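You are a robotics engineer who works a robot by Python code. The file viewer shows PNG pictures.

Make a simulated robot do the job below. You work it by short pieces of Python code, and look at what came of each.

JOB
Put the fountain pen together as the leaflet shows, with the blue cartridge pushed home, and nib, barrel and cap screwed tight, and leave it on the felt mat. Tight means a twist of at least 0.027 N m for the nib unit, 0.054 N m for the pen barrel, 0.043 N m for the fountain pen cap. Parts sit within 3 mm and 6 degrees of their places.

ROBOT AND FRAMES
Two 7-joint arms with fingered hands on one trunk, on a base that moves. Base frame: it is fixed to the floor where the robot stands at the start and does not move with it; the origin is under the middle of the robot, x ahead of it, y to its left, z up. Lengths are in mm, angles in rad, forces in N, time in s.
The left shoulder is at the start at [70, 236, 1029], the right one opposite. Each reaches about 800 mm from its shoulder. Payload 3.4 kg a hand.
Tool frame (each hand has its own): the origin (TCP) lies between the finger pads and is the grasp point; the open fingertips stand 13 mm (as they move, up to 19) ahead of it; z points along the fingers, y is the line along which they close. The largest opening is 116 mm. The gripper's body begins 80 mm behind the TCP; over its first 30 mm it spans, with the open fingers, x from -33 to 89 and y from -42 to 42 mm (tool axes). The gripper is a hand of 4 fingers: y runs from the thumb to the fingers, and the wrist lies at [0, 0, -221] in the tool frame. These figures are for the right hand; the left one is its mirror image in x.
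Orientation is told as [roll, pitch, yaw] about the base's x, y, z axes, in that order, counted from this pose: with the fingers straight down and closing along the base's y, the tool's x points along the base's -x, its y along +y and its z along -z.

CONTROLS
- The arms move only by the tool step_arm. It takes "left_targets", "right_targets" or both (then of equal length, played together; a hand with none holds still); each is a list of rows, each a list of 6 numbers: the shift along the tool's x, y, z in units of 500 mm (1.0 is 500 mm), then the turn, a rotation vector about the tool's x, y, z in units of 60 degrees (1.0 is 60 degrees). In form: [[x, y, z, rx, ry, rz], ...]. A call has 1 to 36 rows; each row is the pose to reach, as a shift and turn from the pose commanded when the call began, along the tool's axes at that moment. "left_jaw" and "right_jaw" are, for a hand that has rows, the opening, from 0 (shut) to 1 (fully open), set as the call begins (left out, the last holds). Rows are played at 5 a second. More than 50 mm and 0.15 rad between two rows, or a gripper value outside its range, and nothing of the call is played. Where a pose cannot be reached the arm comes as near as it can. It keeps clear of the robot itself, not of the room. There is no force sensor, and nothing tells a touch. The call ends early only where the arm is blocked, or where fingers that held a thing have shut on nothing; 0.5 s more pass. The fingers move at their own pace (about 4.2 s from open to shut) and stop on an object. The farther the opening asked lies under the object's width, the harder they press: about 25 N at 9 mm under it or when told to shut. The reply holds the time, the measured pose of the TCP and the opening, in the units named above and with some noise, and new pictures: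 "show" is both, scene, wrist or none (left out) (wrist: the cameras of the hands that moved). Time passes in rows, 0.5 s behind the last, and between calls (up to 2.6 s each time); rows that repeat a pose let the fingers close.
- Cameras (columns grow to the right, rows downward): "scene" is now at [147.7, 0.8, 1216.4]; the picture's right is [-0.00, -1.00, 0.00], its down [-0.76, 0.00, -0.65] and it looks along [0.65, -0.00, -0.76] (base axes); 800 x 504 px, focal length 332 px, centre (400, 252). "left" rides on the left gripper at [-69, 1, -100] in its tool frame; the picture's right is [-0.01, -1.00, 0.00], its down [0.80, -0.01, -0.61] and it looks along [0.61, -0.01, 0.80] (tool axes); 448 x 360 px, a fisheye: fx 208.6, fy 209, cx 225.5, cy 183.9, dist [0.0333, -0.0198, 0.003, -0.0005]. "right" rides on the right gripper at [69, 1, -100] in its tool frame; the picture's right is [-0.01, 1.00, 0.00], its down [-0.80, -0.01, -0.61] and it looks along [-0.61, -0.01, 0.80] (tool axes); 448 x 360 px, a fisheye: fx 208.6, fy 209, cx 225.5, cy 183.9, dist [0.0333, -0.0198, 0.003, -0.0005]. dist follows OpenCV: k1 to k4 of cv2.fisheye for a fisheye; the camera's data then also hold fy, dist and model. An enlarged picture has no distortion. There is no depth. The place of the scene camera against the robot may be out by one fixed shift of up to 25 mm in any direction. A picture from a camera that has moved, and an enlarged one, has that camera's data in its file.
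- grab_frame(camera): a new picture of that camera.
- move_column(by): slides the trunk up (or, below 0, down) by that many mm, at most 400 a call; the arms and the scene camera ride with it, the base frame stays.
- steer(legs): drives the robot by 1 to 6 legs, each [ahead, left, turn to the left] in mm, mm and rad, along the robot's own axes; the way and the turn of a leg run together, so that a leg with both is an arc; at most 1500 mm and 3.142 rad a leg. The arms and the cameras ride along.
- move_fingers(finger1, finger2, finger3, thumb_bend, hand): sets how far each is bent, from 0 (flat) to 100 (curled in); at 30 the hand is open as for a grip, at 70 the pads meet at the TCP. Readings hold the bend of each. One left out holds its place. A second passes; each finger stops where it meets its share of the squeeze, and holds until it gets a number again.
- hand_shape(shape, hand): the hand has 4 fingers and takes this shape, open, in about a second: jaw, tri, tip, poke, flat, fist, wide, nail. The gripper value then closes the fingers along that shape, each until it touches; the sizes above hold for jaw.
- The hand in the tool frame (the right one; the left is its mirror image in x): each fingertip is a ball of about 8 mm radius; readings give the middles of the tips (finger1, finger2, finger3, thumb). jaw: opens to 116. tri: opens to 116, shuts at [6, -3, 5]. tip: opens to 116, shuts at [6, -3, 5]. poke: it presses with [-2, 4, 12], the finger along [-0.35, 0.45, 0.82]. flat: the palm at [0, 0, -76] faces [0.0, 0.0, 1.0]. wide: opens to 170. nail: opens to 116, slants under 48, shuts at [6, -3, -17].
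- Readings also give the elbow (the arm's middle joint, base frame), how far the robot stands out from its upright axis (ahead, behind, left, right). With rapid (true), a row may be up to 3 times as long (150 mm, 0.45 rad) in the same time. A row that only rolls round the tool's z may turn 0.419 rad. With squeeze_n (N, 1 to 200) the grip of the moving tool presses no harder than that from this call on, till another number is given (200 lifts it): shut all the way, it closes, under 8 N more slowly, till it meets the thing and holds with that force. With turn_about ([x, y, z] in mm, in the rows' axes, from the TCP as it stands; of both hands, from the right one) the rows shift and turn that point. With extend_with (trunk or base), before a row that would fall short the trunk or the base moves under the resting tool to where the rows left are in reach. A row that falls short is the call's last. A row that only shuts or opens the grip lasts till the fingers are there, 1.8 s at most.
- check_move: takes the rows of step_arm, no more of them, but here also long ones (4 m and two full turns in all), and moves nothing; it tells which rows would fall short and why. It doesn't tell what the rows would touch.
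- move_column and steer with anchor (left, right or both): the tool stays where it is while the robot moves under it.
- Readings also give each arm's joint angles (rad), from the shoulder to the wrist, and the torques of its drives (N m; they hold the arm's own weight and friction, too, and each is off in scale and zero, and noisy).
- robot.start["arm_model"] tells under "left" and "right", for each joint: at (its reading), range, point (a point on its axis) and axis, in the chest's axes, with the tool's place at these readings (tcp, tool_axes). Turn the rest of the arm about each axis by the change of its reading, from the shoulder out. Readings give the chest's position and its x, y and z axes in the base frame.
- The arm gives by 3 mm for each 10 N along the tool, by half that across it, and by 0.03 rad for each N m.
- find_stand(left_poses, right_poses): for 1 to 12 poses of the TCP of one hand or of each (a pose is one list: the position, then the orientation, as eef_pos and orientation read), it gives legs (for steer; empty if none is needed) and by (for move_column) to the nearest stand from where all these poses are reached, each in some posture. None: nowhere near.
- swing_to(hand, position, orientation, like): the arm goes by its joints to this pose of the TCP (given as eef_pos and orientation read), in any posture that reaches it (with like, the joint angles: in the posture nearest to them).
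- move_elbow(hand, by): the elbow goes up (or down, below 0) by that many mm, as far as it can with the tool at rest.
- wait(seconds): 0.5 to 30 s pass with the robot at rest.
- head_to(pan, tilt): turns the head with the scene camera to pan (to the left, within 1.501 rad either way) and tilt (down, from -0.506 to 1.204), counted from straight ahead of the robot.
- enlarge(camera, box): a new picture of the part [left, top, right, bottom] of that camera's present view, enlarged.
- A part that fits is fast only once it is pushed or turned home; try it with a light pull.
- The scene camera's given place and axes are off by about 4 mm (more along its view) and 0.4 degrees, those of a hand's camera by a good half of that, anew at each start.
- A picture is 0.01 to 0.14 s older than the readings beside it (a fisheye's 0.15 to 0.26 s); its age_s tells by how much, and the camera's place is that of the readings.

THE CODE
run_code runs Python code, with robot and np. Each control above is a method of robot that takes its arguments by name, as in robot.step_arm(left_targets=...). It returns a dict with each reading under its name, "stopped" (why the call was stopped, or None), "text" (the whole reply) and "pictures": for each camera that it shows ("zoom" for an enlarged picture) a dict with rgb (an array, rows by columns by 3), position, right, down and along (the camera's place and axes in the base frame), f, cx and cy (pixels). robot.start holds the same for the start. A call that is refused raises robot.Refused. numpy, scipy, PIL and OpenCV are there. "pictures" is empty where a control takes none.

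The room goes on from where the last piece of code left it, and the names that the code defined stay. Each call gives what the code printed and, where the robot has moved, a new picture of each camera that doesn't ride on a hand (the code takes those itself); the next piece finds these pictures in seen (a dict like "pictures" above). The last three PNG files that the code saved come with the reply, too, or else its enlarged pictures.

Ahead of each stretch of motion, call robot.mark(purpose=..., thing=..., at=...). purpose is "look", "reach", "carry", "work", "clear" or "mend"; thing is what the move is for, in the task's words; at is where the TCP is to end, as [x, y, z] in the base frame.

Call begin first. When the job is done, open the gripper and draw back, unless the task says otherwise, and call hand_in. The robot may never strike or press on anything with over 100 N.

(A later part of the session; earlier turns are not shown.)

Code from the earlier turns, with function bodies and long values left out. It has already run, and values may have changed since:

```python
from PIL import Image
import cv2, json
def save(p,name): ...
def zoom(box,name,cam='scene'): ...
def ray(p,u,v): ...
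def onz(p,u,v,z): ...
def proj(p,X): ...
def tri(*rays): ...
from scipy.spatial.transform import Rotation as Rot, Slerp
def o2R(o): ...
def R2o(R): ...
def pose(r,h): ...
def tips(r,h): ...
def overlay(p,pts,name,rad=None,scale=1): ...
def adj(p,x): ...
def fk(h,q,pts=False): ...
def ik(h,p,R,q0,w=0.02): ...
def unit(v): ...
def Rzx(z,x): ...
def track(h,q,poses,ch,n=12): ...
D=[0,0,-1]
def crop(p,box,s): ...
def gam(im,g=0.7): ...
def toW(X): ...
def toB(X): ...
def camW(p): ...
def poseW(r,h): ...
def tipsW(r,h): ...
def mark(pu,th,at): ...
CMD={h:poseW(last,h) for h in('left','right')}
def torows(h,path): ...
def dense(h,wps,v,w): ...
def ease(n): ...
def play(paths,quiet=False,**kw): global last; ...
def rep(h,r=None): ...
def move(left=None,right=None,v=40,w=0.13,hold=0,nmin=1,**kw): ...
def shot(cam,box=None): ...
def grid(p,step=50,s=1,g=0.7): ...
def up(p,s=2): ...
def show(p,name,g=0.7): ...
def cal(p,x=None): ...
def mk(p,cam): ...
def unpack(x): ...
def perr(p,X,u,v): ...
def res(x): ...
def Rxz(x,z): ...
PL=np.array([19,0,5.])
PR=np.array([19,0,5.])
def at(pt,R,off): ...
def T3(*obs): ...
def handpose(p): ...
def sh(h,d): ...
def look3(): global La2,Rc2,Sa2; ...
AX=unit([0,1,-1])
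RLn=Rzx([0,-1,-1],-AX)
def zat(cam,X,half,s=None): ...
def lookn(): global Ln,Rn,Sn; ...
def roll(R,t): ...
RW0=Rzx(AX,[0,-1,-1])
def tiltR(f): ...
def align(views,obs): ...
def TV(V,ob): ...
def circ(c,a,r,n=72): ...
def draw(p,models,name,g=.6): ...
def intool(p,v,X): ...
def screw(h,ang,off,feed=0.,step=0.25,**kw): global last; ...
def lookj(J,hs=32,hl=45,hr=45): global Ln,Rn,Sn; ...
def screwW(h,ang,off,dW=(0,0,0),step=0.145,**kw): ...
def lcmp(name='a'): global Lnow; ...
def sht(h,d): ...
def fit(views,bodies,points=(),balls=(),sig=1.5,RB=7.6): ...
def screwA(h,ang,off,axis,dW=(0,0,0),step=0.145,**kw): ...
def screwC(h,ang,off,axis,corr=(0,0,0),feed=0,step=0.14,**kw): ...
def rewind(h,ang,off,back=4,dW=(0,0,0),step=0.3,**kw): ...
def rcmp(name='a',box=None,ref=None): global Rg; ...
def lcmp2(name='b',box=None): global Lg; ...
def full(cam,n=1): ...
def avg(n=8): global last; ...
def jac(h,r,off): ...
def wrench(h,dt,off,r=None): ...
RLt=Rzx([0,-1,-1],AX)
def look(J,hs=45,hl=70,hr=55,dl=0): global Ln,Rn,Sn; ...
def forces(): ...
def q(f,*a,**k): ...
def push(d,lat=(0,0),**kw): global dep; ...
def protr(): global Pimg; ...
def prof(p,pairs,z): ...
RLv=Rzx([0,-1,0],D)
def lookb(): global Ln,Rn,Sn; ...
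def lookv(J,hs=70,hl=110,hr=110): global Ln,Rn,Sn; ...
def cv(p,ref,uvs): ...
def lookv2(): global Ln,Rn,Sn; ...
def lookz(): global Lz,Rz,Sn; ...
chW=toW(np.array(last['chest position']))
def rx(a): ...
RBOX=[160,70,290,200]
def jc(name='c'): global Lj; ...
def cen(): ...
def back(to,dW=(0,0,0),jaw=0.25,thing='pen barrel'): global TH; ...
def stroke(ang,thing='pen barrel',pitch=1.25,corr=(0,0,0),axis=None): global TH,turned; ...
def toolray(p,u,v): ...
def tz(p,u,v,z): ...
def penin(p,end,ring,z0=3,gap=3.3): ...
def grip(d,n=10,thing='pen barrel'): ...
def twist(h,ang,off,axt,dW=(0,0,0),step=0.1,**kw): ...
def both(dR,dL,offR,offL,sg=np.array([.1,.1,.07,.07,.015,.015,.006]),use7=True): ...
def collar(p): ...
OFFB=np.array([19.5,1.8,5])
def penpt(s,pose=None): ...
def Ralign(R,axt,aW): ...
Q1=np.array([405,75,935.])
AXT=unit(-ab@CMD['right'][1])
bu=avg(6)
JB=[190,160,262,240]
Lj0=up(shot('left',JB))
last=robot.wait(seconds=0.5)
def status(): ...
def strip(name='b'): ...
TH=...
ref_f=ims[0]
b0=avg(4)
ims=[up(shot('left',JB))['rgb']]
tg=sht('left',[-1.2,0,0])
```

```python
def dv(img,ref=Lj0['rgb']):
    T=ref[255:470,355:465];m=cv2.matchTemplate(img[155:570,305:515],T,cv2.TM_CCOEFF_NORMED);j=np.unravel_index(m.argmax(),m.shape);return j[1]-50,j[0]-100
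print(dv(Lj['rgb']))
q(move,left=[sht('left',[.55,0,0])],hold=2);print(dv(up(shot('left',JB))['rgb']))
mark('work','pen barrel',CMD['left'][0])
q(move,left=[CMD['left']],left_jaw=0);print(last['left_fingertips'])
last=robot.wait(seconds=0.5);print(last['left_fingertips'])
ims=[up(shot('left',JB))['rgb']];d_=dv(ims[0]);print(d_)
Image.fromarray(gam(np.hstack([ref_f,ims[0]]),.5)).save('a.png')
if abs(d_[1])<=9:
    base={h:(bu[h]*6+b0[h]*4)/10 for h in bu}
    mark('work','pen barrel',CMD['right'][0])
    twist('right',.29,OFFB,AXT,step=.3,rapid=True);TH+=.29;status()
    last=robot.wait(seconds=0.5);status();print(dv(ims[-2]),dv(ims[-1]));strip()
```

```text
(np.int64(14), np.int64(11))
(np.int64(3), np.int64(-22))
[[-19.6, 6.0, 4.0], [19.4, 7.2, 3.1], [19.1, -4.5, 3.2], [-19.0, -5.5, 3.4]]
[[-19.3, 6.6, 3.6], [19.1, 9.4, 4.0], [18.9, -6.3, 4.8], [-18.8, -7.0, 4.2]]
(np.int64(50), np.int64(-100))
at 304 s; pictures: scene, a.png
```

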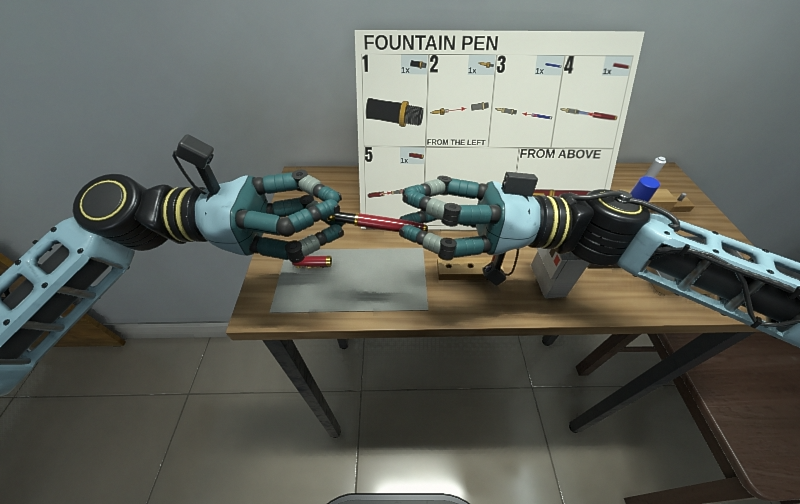

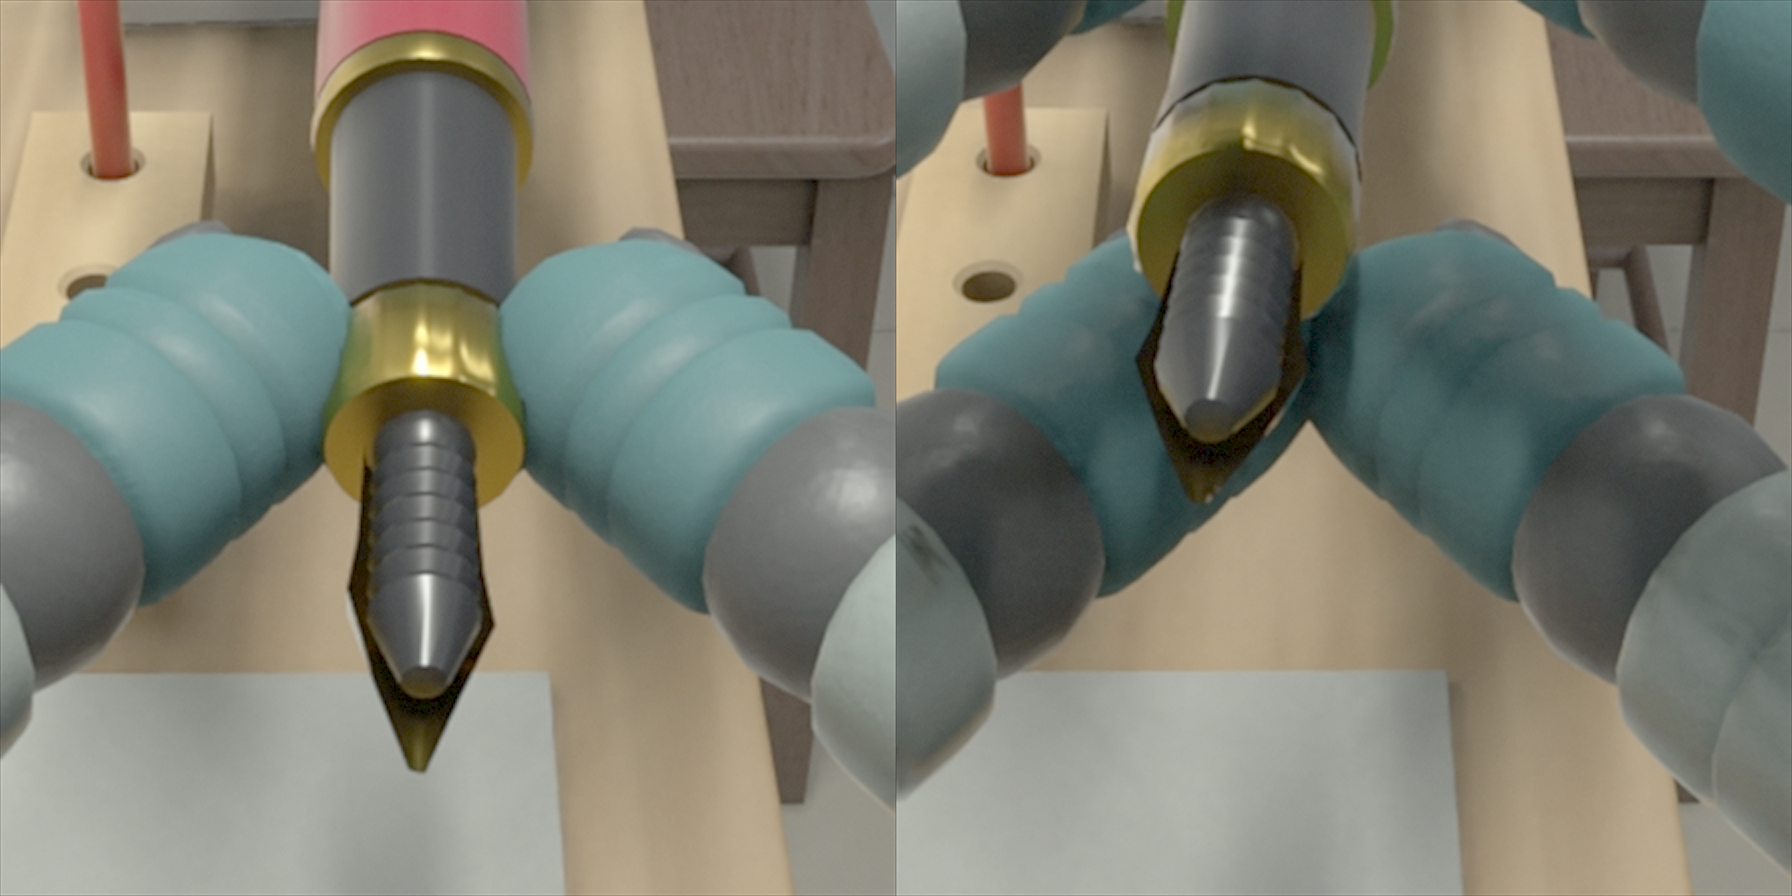

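```python
tg=sht('left',[-.55,0,13]);mark('mend','pen barrel',tg[0])
q(move,left=[CMD['left']],left_jaw=0.22)
q(move,left=[tg],v=4,hold=3)
Xc=Q1+[0,-13,-3]
Rz=zat('right',Xc,42);Sz=up(zat('scene',Xc,40),1.5);Lz=up(shot('left',JB))
show(Rz,'a',.55);show(Sz,'b',.55);show(Lz,'c',.55);print(last['right_fingertips'],last['left_fingertips'])
```

```text
[[18.6, 14.1, 4.3], [-18.7, 5.6, 4.0], [-20.0, -4.1, 2.8], [18.7, -10.5, 2.5]] [[-18.6, 21.2, 5.0], [18.9, 20.4, 5.2], [19.1, -20.6, 4.0], [-19.5, -21.2, 4.9]]
at 307 s; pictures: scene, a.png, b.png, c.png
```

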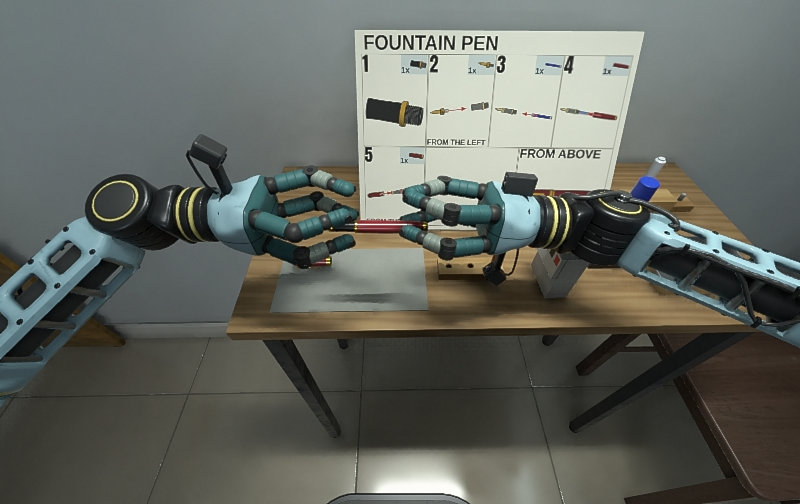

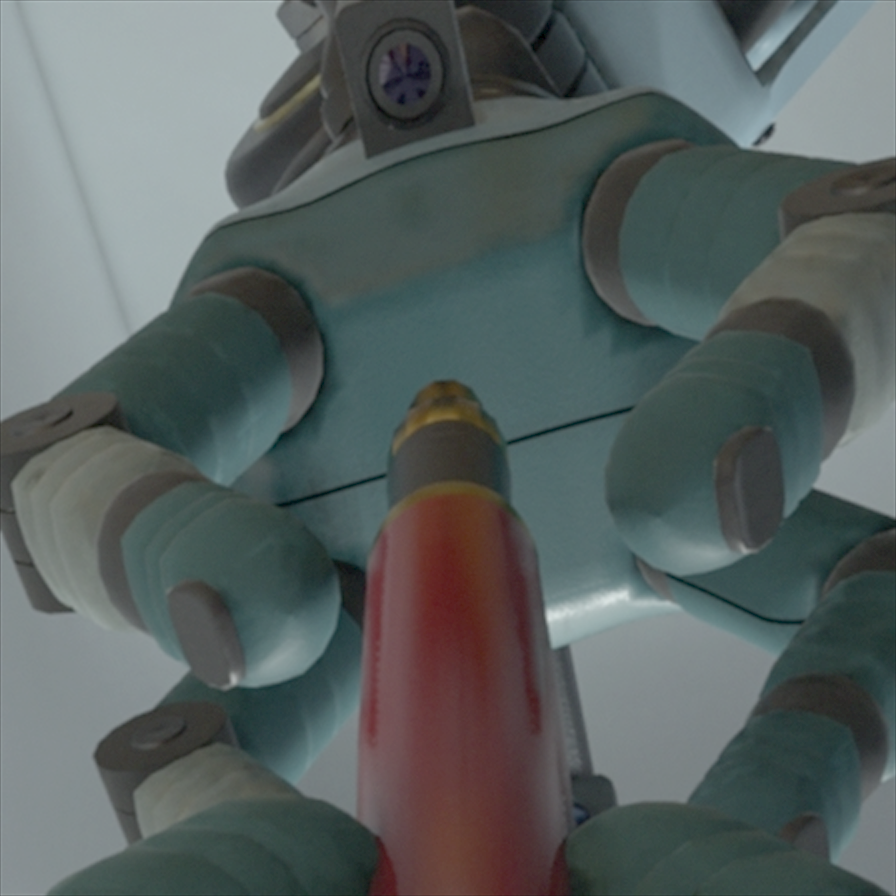

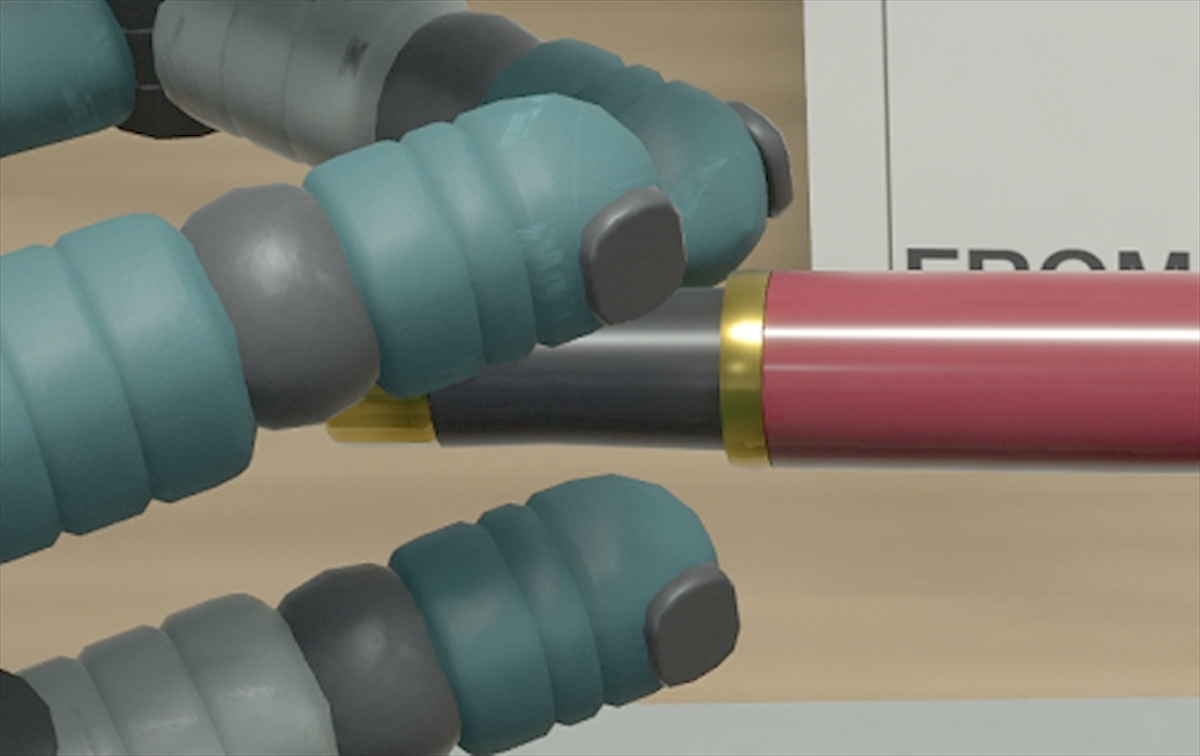

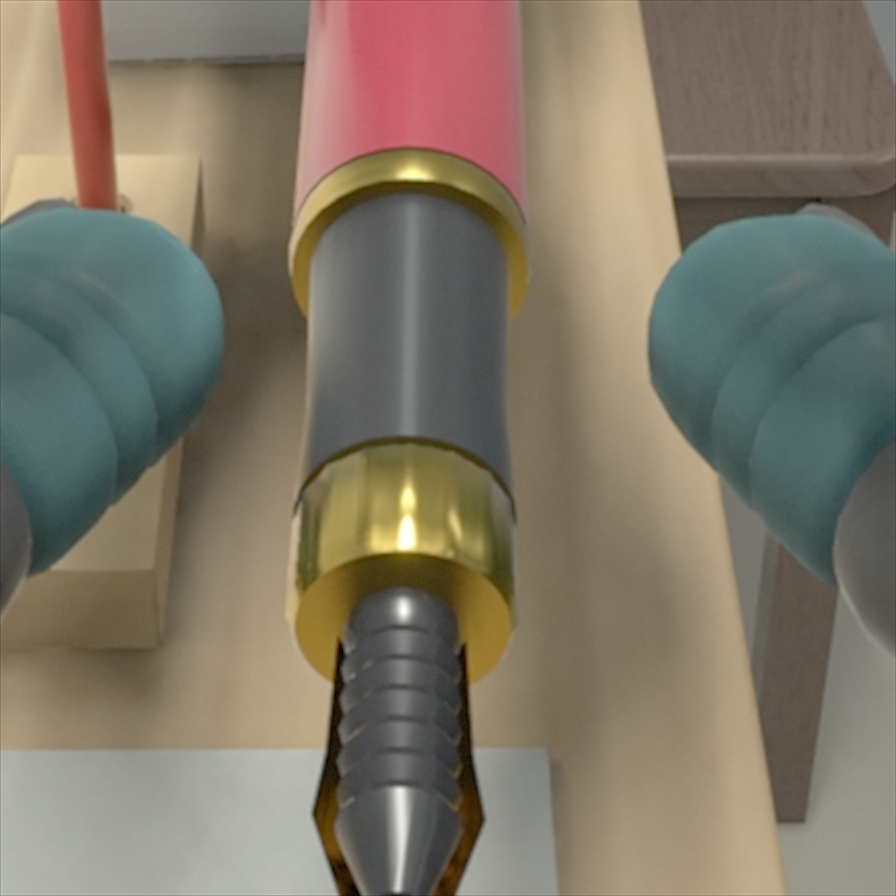

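```python
Lj0=Lz
def dv(img):
    T=Lj0['rgb'][415:650,350:460];m=cv2.matchTemplate(img[315:750,300:510],T,cv2.TM_CCOEFF_NORMED);j=np.unravel_index(m.argmax(),m.shape);return int(j[1]-50),int(j[0]-100)
mark('work','pen barrel',CMD['left'][0])
q(move,left=[CMD['left']],left_jaw=0);print(last['left_fingertips'])
b0=avg(4);print(last['left_fingertips']);base=b0
ims=[up(shot('left',JB))['rgb']];d_=dv(ims[0]);print(d_)
Image.fromarray(gam(np.hstack([Lj0['rgb'],ims[0]]),.5)).save('a.png')
if abs(d_[1])<=12:
    mark('work','pen barrel',CMD['right'][0])
    twist('right',.29,OFFB,AXT,step=.3,rapid=True);TH+=.29;status()
    b1=avg(6);status();print(dv(ims[-2]),dv(ims[-1]));strip()
    both(b1['right']-b0['right'],b1['left']-b0['left'],OFFB,PL)
```

```text
[[-19.2, 7.2, 4.1], [18.8, 13.2, 4.6], [18.4, -10.8, 5.2], [-18.6, -5.6, 4.6]]
right [8.27  1.918 6.52  2.355 0.502 0.13  0.025] sd [0.176 0.125 0.126 0.061 0.011 0.019 0.009] [0.02 0.02 0.04 0.02]
left [7.89  4.315 4.9   2.63  0.622 0.38  0.045] sd [0.15  0.051 0.071 0.048 0.013 0.019 0.015] [0.02 0.05 0.06 0.05]
[[-19.2, 7.2, 4.1], [18.8, 13.2, 4.6], [18.4, -10.8, 5.2], [-19.4, -6.0, 4.1]]
(11, 4)
TH 0.54 tq7 0.09 0.0 L [-0.058  0.055  0.273  0.037  0.     0.041] R [ 0.166 -0.332  0.335  0.003  0.003  0.071] [[18.8, 13.2, 4.6], [18.4, -10.8, 5.2]] [[18.6, 14.1, 4.3], [18.7, -10.5, 2.5]]
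right [8.347 1.847 6.407 2.173 0.508 0.08  0.065] sd [0.22  0.187 0.114 0.116 0.019 0.013 0.014] [0.09 0.05 0.05 0.07 0.07 0.06]
left [ 8.005  4.272  4.827  2.797  0.622  0.365 -0.007] sd [0.143 0.167 0.111 0.086 0.015 0.021 0.007] [ 0.   -0.01 -0.02 -0.01  0.    0.  ]
TH 0.54 tq7 0.06 0.0 L [-0.006 -0.045  0.1    0.034  0.002  0.043] R [-0.099 -0.26  -0.038 -0.002  0.002  0.04 ] [[18.8, 13.2, 4.6], [18.4, -10.8, 5.2]] [[18.6, 14.1, 4.3], [17.8, -8.9, 2.9]]
(14, -1) (15, -1)
w [ 0.147  0.131  0.256 -0.015 -0.001  0.05 ] sd [0.039 0.053 0.167 0.015 0.011 0.004] res [-1.6  0.5  0.2  1.8  0.1 -0.6  0.6 -0.3 -0.3  1.2 -0.2 -0.1 -0.4  0.8]
at 314 s; pictures: scene, a.png, b.png
```

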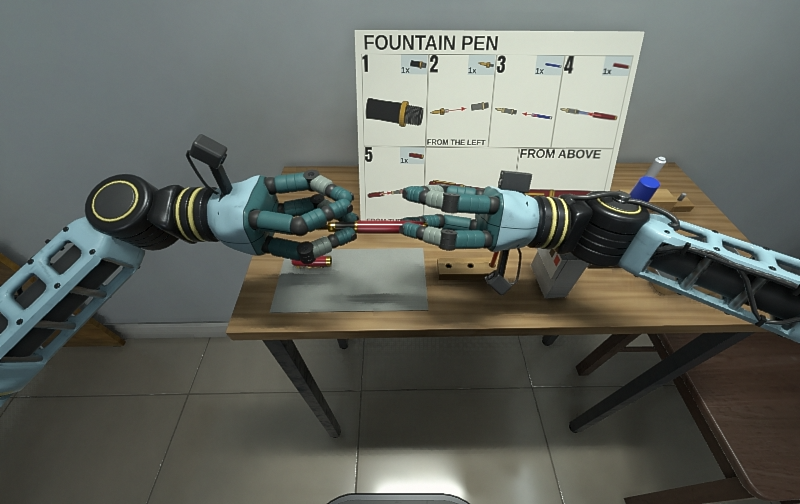

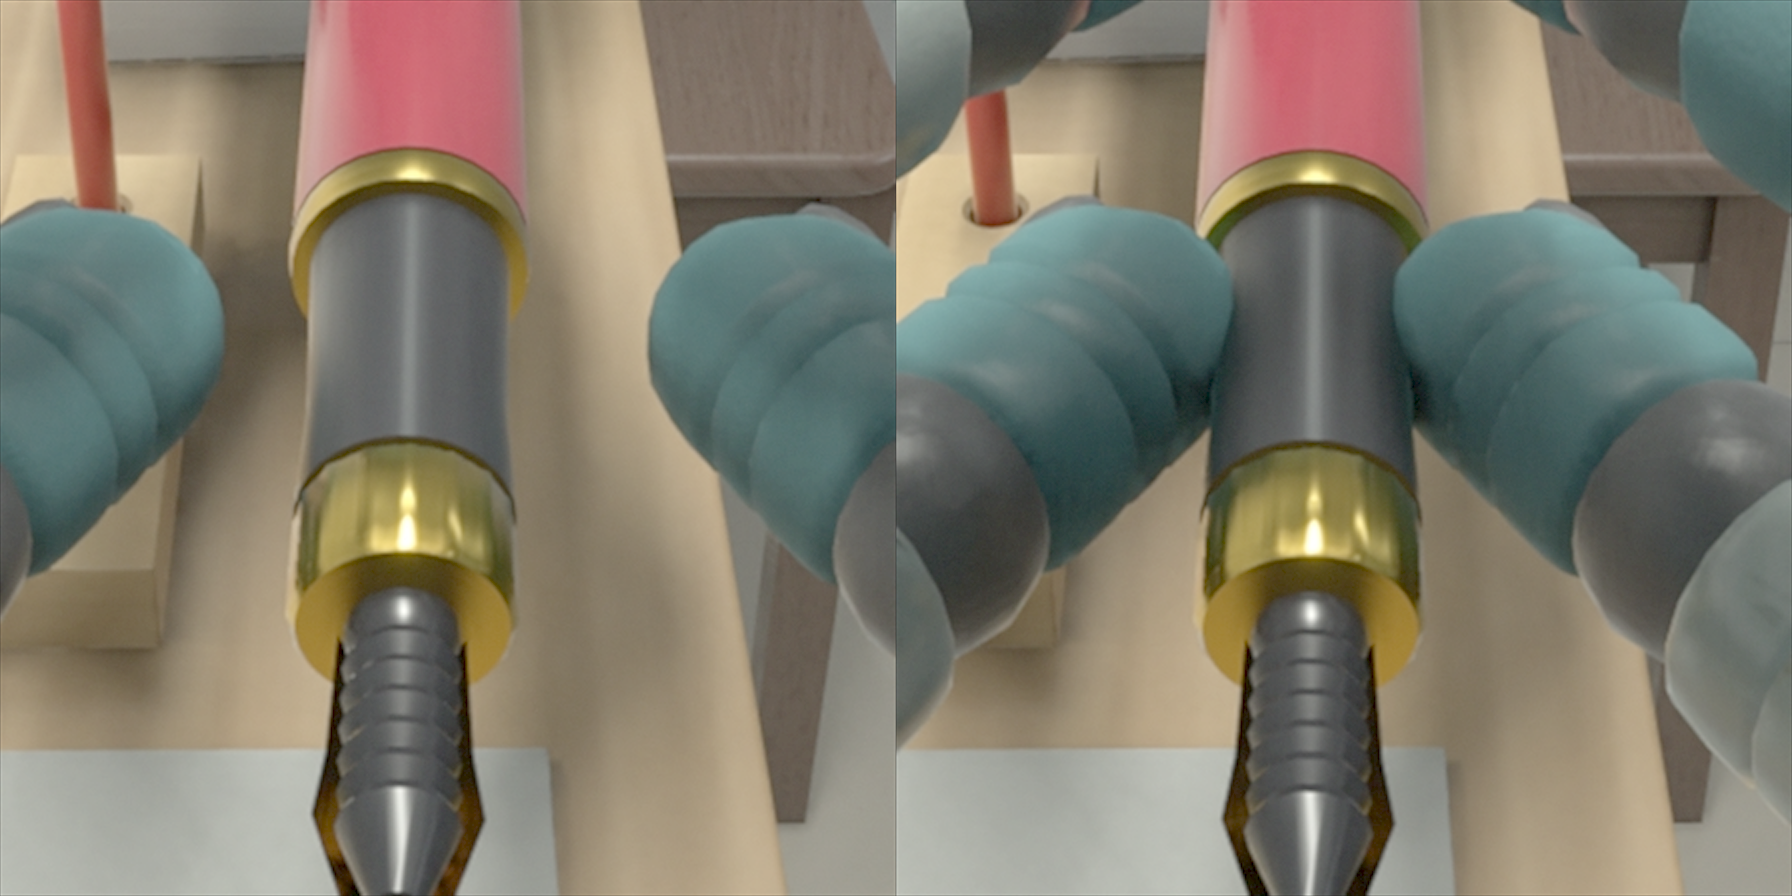

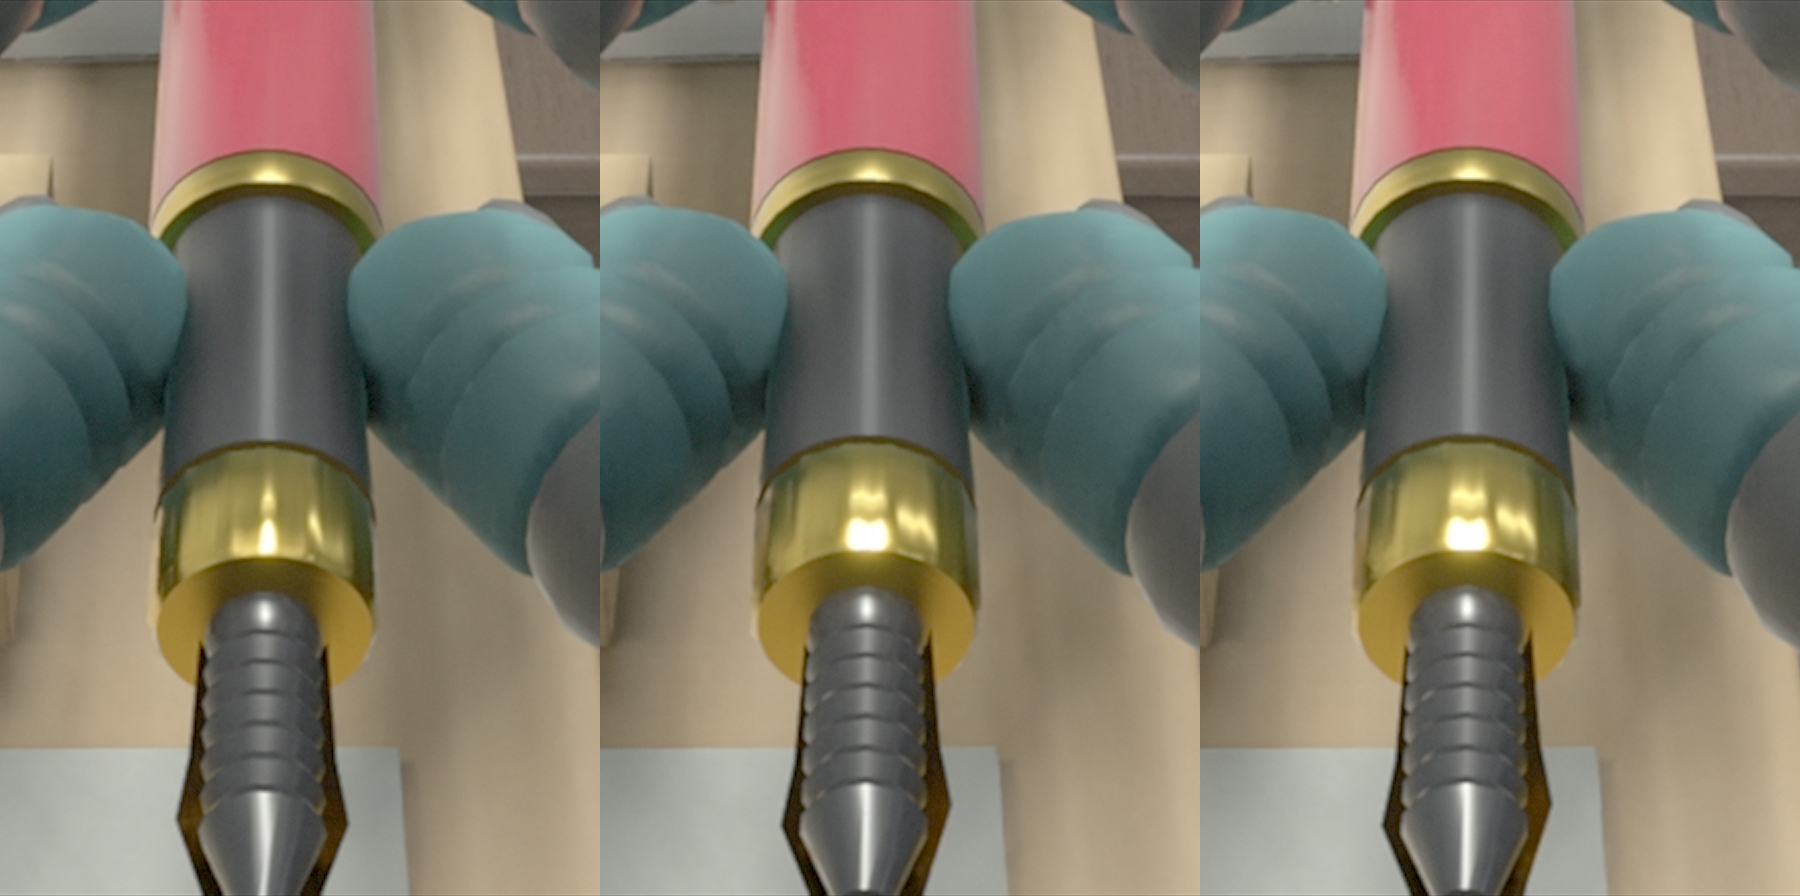

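```python
Rg0=up(shot('right',RBOX))
twist('right',.22,OFFB,AXT,step=.3,rapid=True);TH+=.22;status()
b1=avg(6);status();print(dv(ims[-2]),dv(ims[-1]));strip();rcmp('a')
both(b1['right']-b0['right'],b1['left']-b0['left'],OFFB,PL)
```

```text
TH 0.76 tq7 0.06 0.02 L [-0.164 -0.218  0.475  0.028 -0.     0.027] R [ 0.059 -0.664 -0.14   0.001  0.003  0.047] [[18.8, 13.2, 4.6], [18.4, -10.8, 5.2]] [[18.6, 14.1, 4.3], [17.8, -8.9, 2.9]]
right [8.312 1.827 6.373 2.057 0.455 0.042 0.042] sd [0.212 0.149 0.102 0.073 0.013 0.018 0.016] [0.06 0.02 0.03 0.05 0.03 0.06]
left [7.9   4.208 4.915 2.847 0.687 0.327 0.018] sd [0.047 0.111 0.028 0.071 0.011 0.016 0.007] [0.02 0.01 0.02 0.03 0.01 0.02]
TH 0.76 tq7 0.06 0.02 L [-0.251 -0.249  0.097  0.019 -0.     0.028] R [ 0.132 -0.557  0.165  0.001  0.003  0.045] [[18.8, 13.2, 4.6], [18.4, -10.8, 5.2]] [[18.6, 14.1, 4.3], [17.8, -8.9, 2.9]]
(12, -28) (12, -30)
w [ 0.304  0.334  0.163 -0.017 -0.023  0.029] sd [0.039 0.053 0.166 0.015 0.011 0.004] res [-1.6  1.5  0.1  2.   0.4 -0.4  0.1  1.1  0.   0.2  0.2 -0.1 -0.3  0.5]
at 317 s; pictures: scene, b.png, a.png
```

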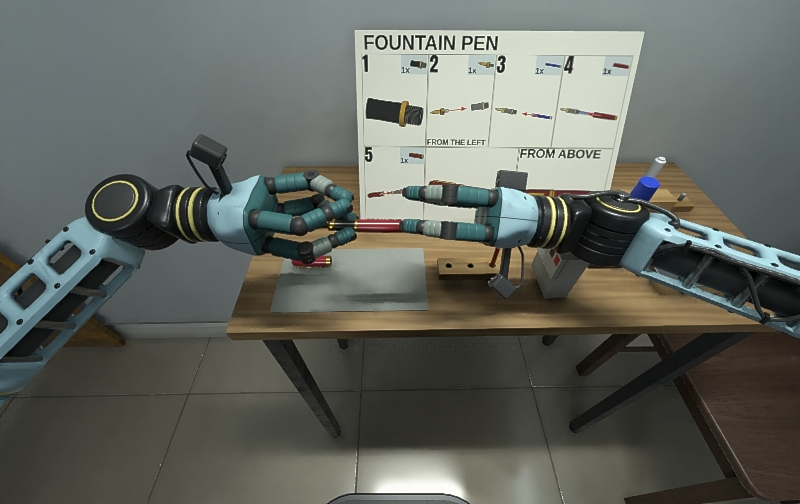

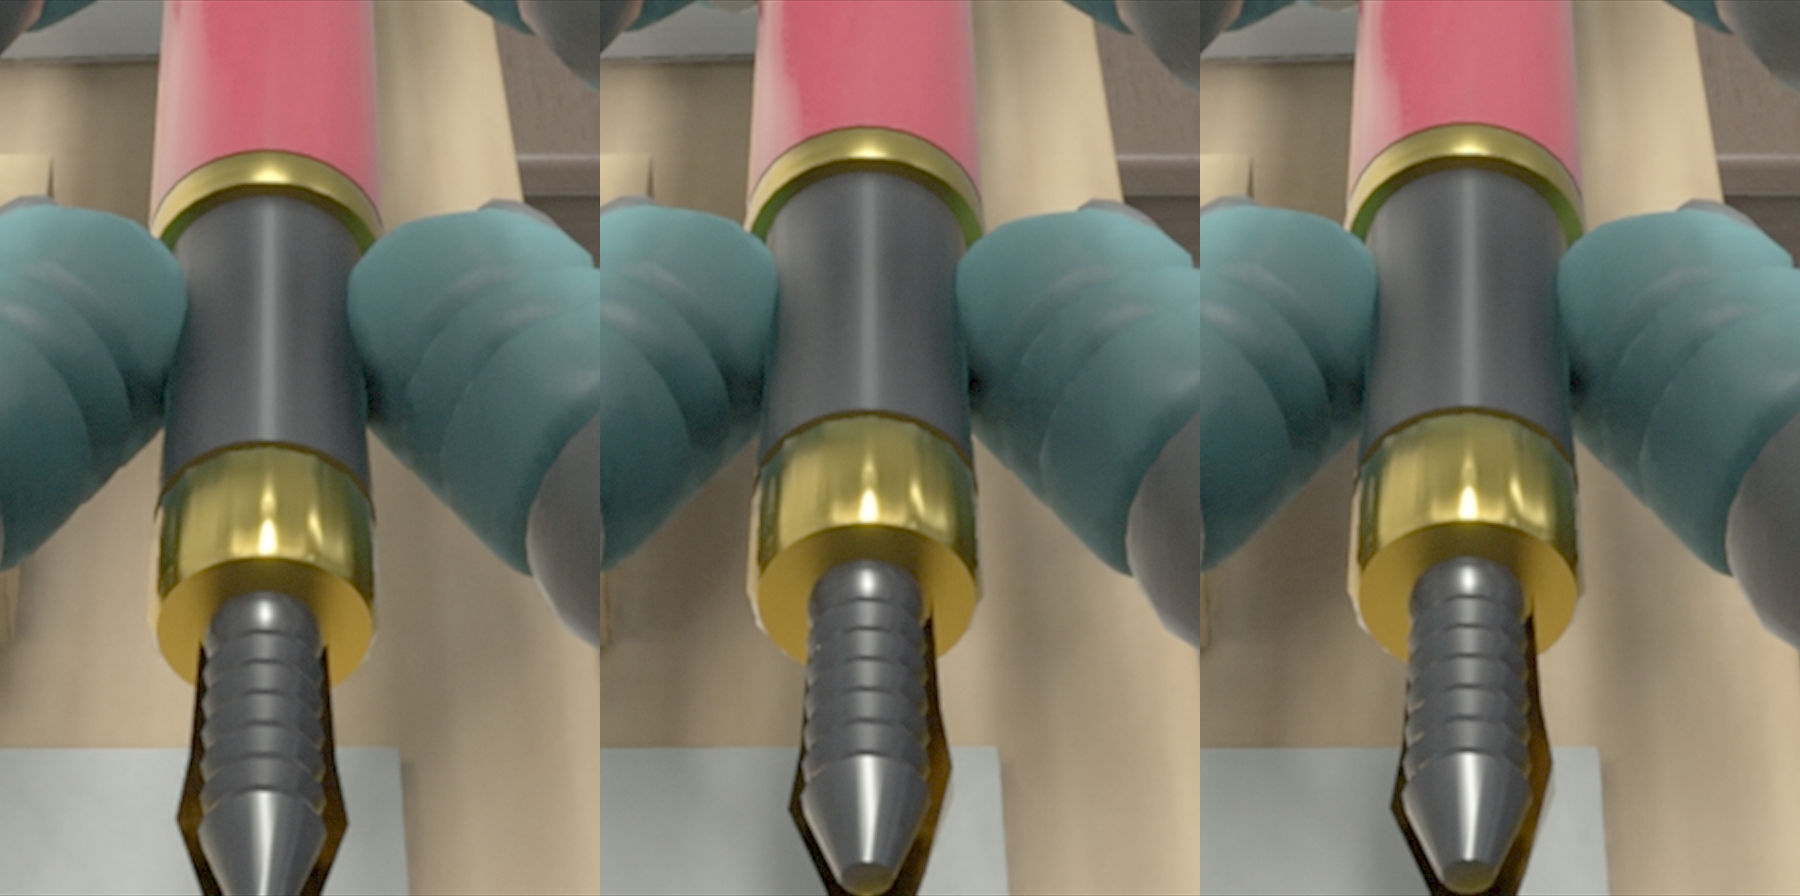

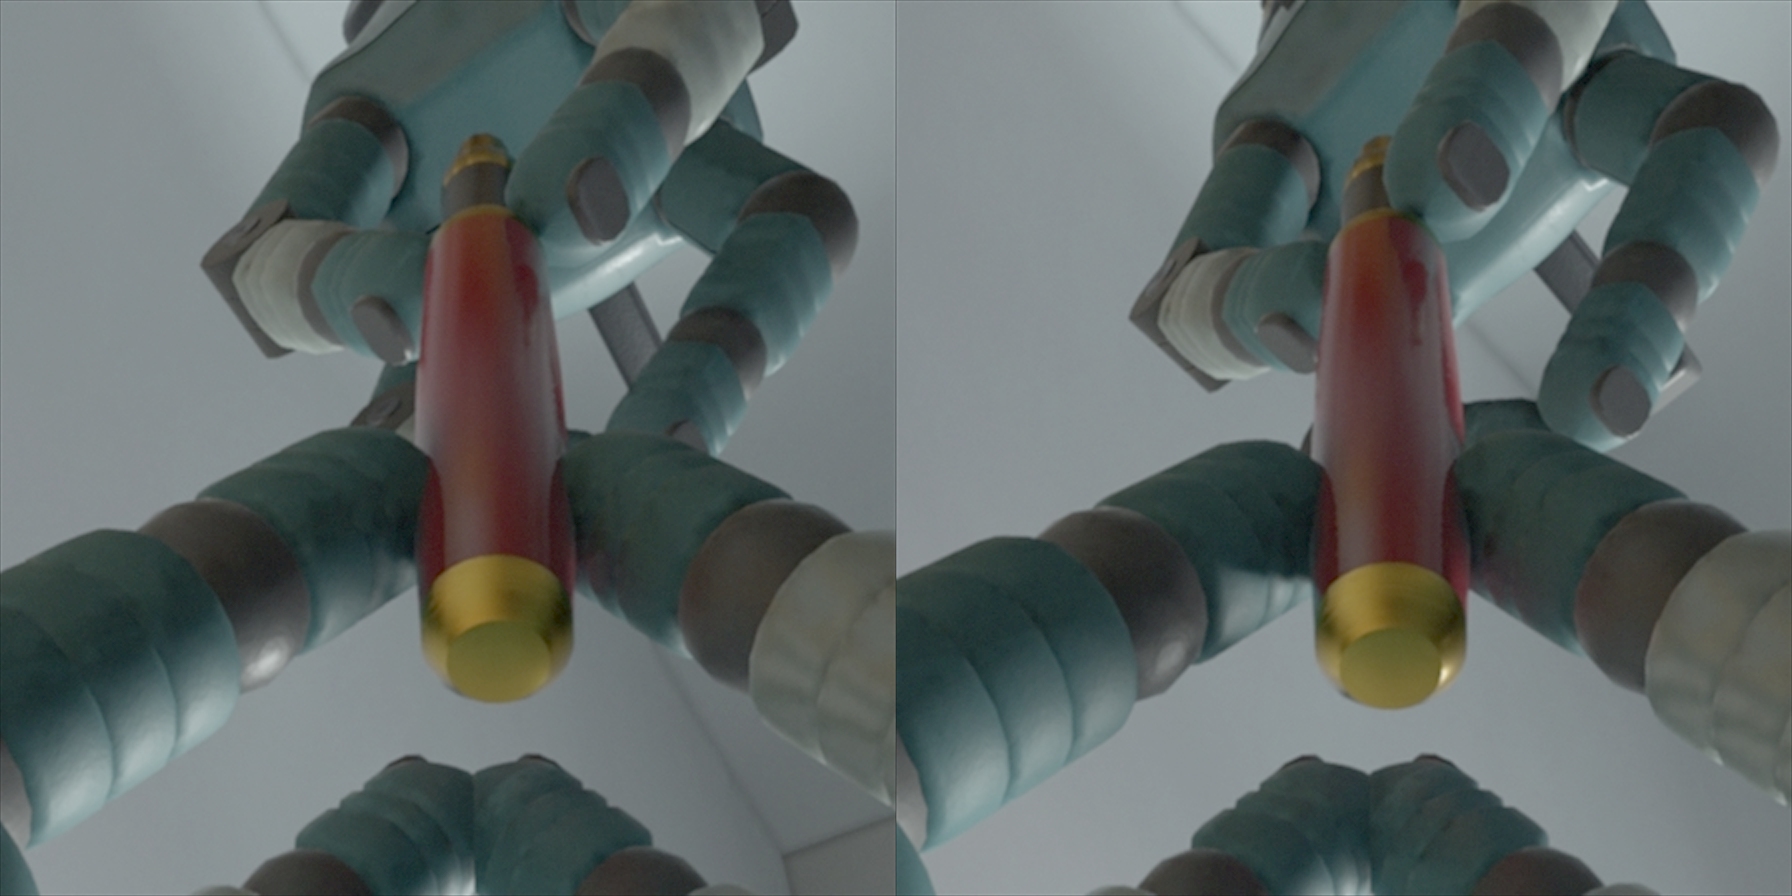

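```python
print(robot.start['arm_model']['right']['range'],robot.start['arm_model']['left']['range']);print(RLn)
M=np.array([410,55,875.])
CAPo=np.array([470.0,110.75,789.5]);CAPa=unit([-1.5,62.25,-.5])
RLc=Rzx(D,[CAPa[0],CAPa[1],0])
pc=CAPo+CAPa*26.5
COFF=np.array([-26.5,0,5.5])
track('left',last['left_joint angles'],[('back',CMD['left'][0]+[0,45,0],RLv),('above',pc+[0,0,40],RLc),('pick',pc+[0,0,5.3],RLc),('up',pc+[0,0,45],RLc),('tilt',*at(M,RLt,COFF))],chW)
ps=[('pre%.1f'%t,*at(M-AX*125,roll(RW0,t),PR)) for t in (0,-1.3,-2.6,-3.9)]+[('in%.1f'%t,*at(M-AX*60,roll(RW0,t),PR)) for t in (-3.9,-2,0,2.3)]+[('deep%.1f'%t,*at(M-AX*40,roll(RW0,t),PR)) for t in (2.3,0,-2,-3.9)]
track('right',last['right_joint angles'],ps,chW);print(CMD)
```

```text
[[-1.15192, 2.96706], [-0.40143, 2.56563], [-2.56563, 2.56563], [0.03491, 2.51327], [-2.86234, 2.86234], [-2.00713, 2.00713], [-3.00197, 3.00197]] [[-1.15192, 2.96706], [-0.40143, 2.56563], [-2.56563, 2.56563], [0.03491, 2.51327], [-2.86234, 2.86234], [-2.00713, 2.00713], [-3.00197, 3.00197]]
[[ 0.    -1.     0.   ]
 [-0.707 -0.    -0.707]
 [ 0.707  0.    -0.707]]
left back [ 0.27  0.96 -0.27  2.    2.46 -1.07  0.33] err 0.0 elbow [136. 457. 880.]
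left above [ 1.24  0.61 -1.11  1.73  1.34 -1.88  1.05] err 0.0 elbow [295. 373. 966.]
left pick [ 1.19  0.62 -1.14  1.73  1.29 -1.81  1.04] err 0.0 elbow [290. 375. 952.]
left up [ 1.25  0.6  -1.1   1.73  1.35 -1.89  1.06] err 0.0 elbow [296. 372. 968.]
left tilt [ 0.8   0.91 -0.72  2.07  1.72 -1.3   0.92] err 0.0 elbow [210. 442. 918.]
right pre0.0 [ 1.86  0.91 -1.56  1.98 -0.92  1.03  1.01] err 0.0 elbow [ 247. -432. 1084.]
right pre-1.3 [ 1.69  0.97 -1.39  2.07 -1.02  1.08 -0.23] err 0.0 elbow [ 239. -445. 1057.]
right pre-2.6 [ 1.52  1.   -1.25  2.06 -1.08  1.14 -1.56] err 0.0 elbow [ 236. -449. 1030.]
right pre-3.9 [ 1.41  0.91 -1.12  1.96 -1.14  1.23 -2.87] err 0.0 elbow [ 252. -434. 1012.]
right in-3.9 [ 1.36  0.8  -1.21  1.96 -1.28  1.11 -2.81] err 0.0 elbow [ 272. -412.  996.]
right in-2.0 [ 1.52  0.87 -1.38  2.09 -1.23  0.99 -0.85] err 0.0 elbow [ 263. -425. 1024.]
right in0.0 [ 1.76  0.78 -1.58  1.98 -1.07  0.9   1.1 ] err 0.0 elbow [ 275. -407. 1069.]
right in2.3 [ 2.16  0.74 -2.13  1.96 -0.62  0.68  3.  ] err 0.0 elbow [ 255. -400. 1139.]
right deep2.3 [ 2.14  0.68 -2.14  1.95 -0.62  0.62  3.  ] err 0.0 elbow [ 264. -388. 1139.]
right deep0.0 [ 1.84  0.73 -1.72  1.97 -1.03  0.8   1.08] err 0.0 elbow [ 280. -396. 1084.]
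right deep-2.0 [ 1.59  0.83 -1.5   2.08 -1.23  0.9  -0.84] err 0.0 elbow [ 270. -417. 1036.]
right deep-3.9 [ 1.42  0.78 -1.33  1.96 -1.28  1.02 -2.81] err 0.0 elbow [ 277. -406. 1005.]
{'left': (array([403.828,  64.149, 951.828]), array([[ 0.,  1.,  0.],
       [ 0.,  0., -1.],
       [-1.,  0.,  0.]])), 'right': (array([419.42 , -13.656, 947.5  ]), array([[-0.686, -0.725,  0.054],
       [ 0.087, -0.009,  0.996],
       [-0.722,  0.688,  0.069]]))}
at 317 s; pictures: none, as the robot has not moved
```

```python
mark('clear','pen barrel',CMD['left'][0])
q(move,left=[CMD['left']],left_jaw=0.34)
N=19;ts=ease(N)
fl,_=dense('left',[(CMD['left'][0]+[0,42,0],RLv),((pc+[-25,-8,95]),Slerp([0,1],Rot.from_matrix([RLv,RLc]))(.6).as_matrix()),(pc+[-1.5,0,33],RLc)],10,.13)
c0=cen();R0r=CMD['right'][1];Rb0=roll(R0r,-.76);slr=Slerp([0,1],Rot.from_matrix([Rb0,RW0]));c1=M-AX*140
Rp=[]
for t in ts:
    a=min(1,t/.25);b=max(0,(t-.2)/.8)
    Rp.append(at(c0+np.array([0,-25,0])*a+(c1-c0-[0,-25,0])*b,roll(slr(b).as_matrix(),.76+(-3.85-.76)*max(0,(t-.1)/.9)),OFFB))
Lp=[fl(t) for t in ts]
for l,r in zip(Lp,Rp): print(l[0].round(),(penpt(-30,r)).round(),((penpt(-30,r)-l[0])@l[1]).round())
mark('reach','fountain pen cap',Lp[-1][0])
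play({'left':Lp,'right':Rp},rapid=True);TH=-3.85
Ln=zat('left',pc,75);Sn=up(zat('scene',pc+[0,0,15],60),1.5);Rn=zat('right',pc+[0,0,10],40)
show(Ln,'a',.6);show(Sn,'b',.6);show(Rn,'c',.6)
```

```text
[404.  69. 952.] [404. 101. 936.] [ 16.   1. -32.]
[404.  80. 952.] [404.  96. 936.] [ 16.   1. -16.]
[404.  91. 952.] [406.  90. 935.] [17.  2.  1.]
[404. 101. 952.] [408.  84. 933.] [18.  4. 17.]
[407. 108. 947.] [411.  78. 930.] [16.  4. 31.]
[412. 111. 938.] [414.  76. 926.] [ 6.  2. 36.]
[417. 114. 930.] [416.  74. 924.] [-6. -1. 39.]
[422. 117. 921.] [418.  73. 922.] [-19.  -5.  40.]
[428. 120. 912.] [419.  71. 920.] [-32.  -9.  38.]
[433. 123. 903.] [420.  69. 919.] [-46. -13.  32.]
[438. 126. 895.] [420.  67. 918.] [-58. -19.  25.]
[443. 129. 886.] [419.  65. 917.] [-69. -25.  14.]
[447. 130. 876.] [418.  62. 916.] [-78. -31.   2.]
[451. 132. 867.] [415.  60. 914.] [-85. -37. -12.]
[455. 133. 857.] [413.  57. 912.] [-90. -43. -26.]
[459. 134. 847.] [410.  53. 909.] [-93. -50. -40.]
[462. 135. 837.] [407.  48. 906.] [-95. -57. -55.]
[466. 137. 827.] [405.  42. 903.] [-96. -63. -71.]
[468. 137. 822.] [404.  39. 901.] [-96. -66. -79.]
["left joints allow a turn about the tool's z of: [4.014, -1.92]", "right joints allow a turn about the tool's z of: [5.934, -0.175]"]
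left p [468.  136.2 825.1] err [ 0.1 -1.   2.8] [ 0.006  0.    -0.001] gap 38.3 bend [57.0, 56.0, 56.0, 57.0] 
  tips [[-18.8, 27.1, 4.4], [19.0, 28.1, 5.4], [18.8, -27.5, 5.4], [-18.6, -27.9, 4.9]] 
  q [1.314, 0.637, -1.204, 1.756, 1.396, -1.815, 1.08] tq [12.33, 0.15, 6.01, 0.46, -0.05, 0.03, 0.0] chest z 1028.0
right p [421.1 -58.2 966.3] err [-0.2  0.6  0.1] [-0.001 -0.002  0.002] gap 7.2 bend [66.0, 72.0, 72.0, 67.0] 
  tips [[18.6, 14.1, 4.3], [-18.7, 5.6, 4.0], [-20.0, -4.1, 2.8], [18.0, -10.2, 3.1]] 
  q [1.264, 0.888, -0.901, 1.977, -1.201, 1.347, -2.78] tq [10.06, 0.91, 6.15, 1.24, 0.26, -0.53, 0.03] chest z 1028.0
at 323 s; pictures: scene, a.png, b.png, c.png
```

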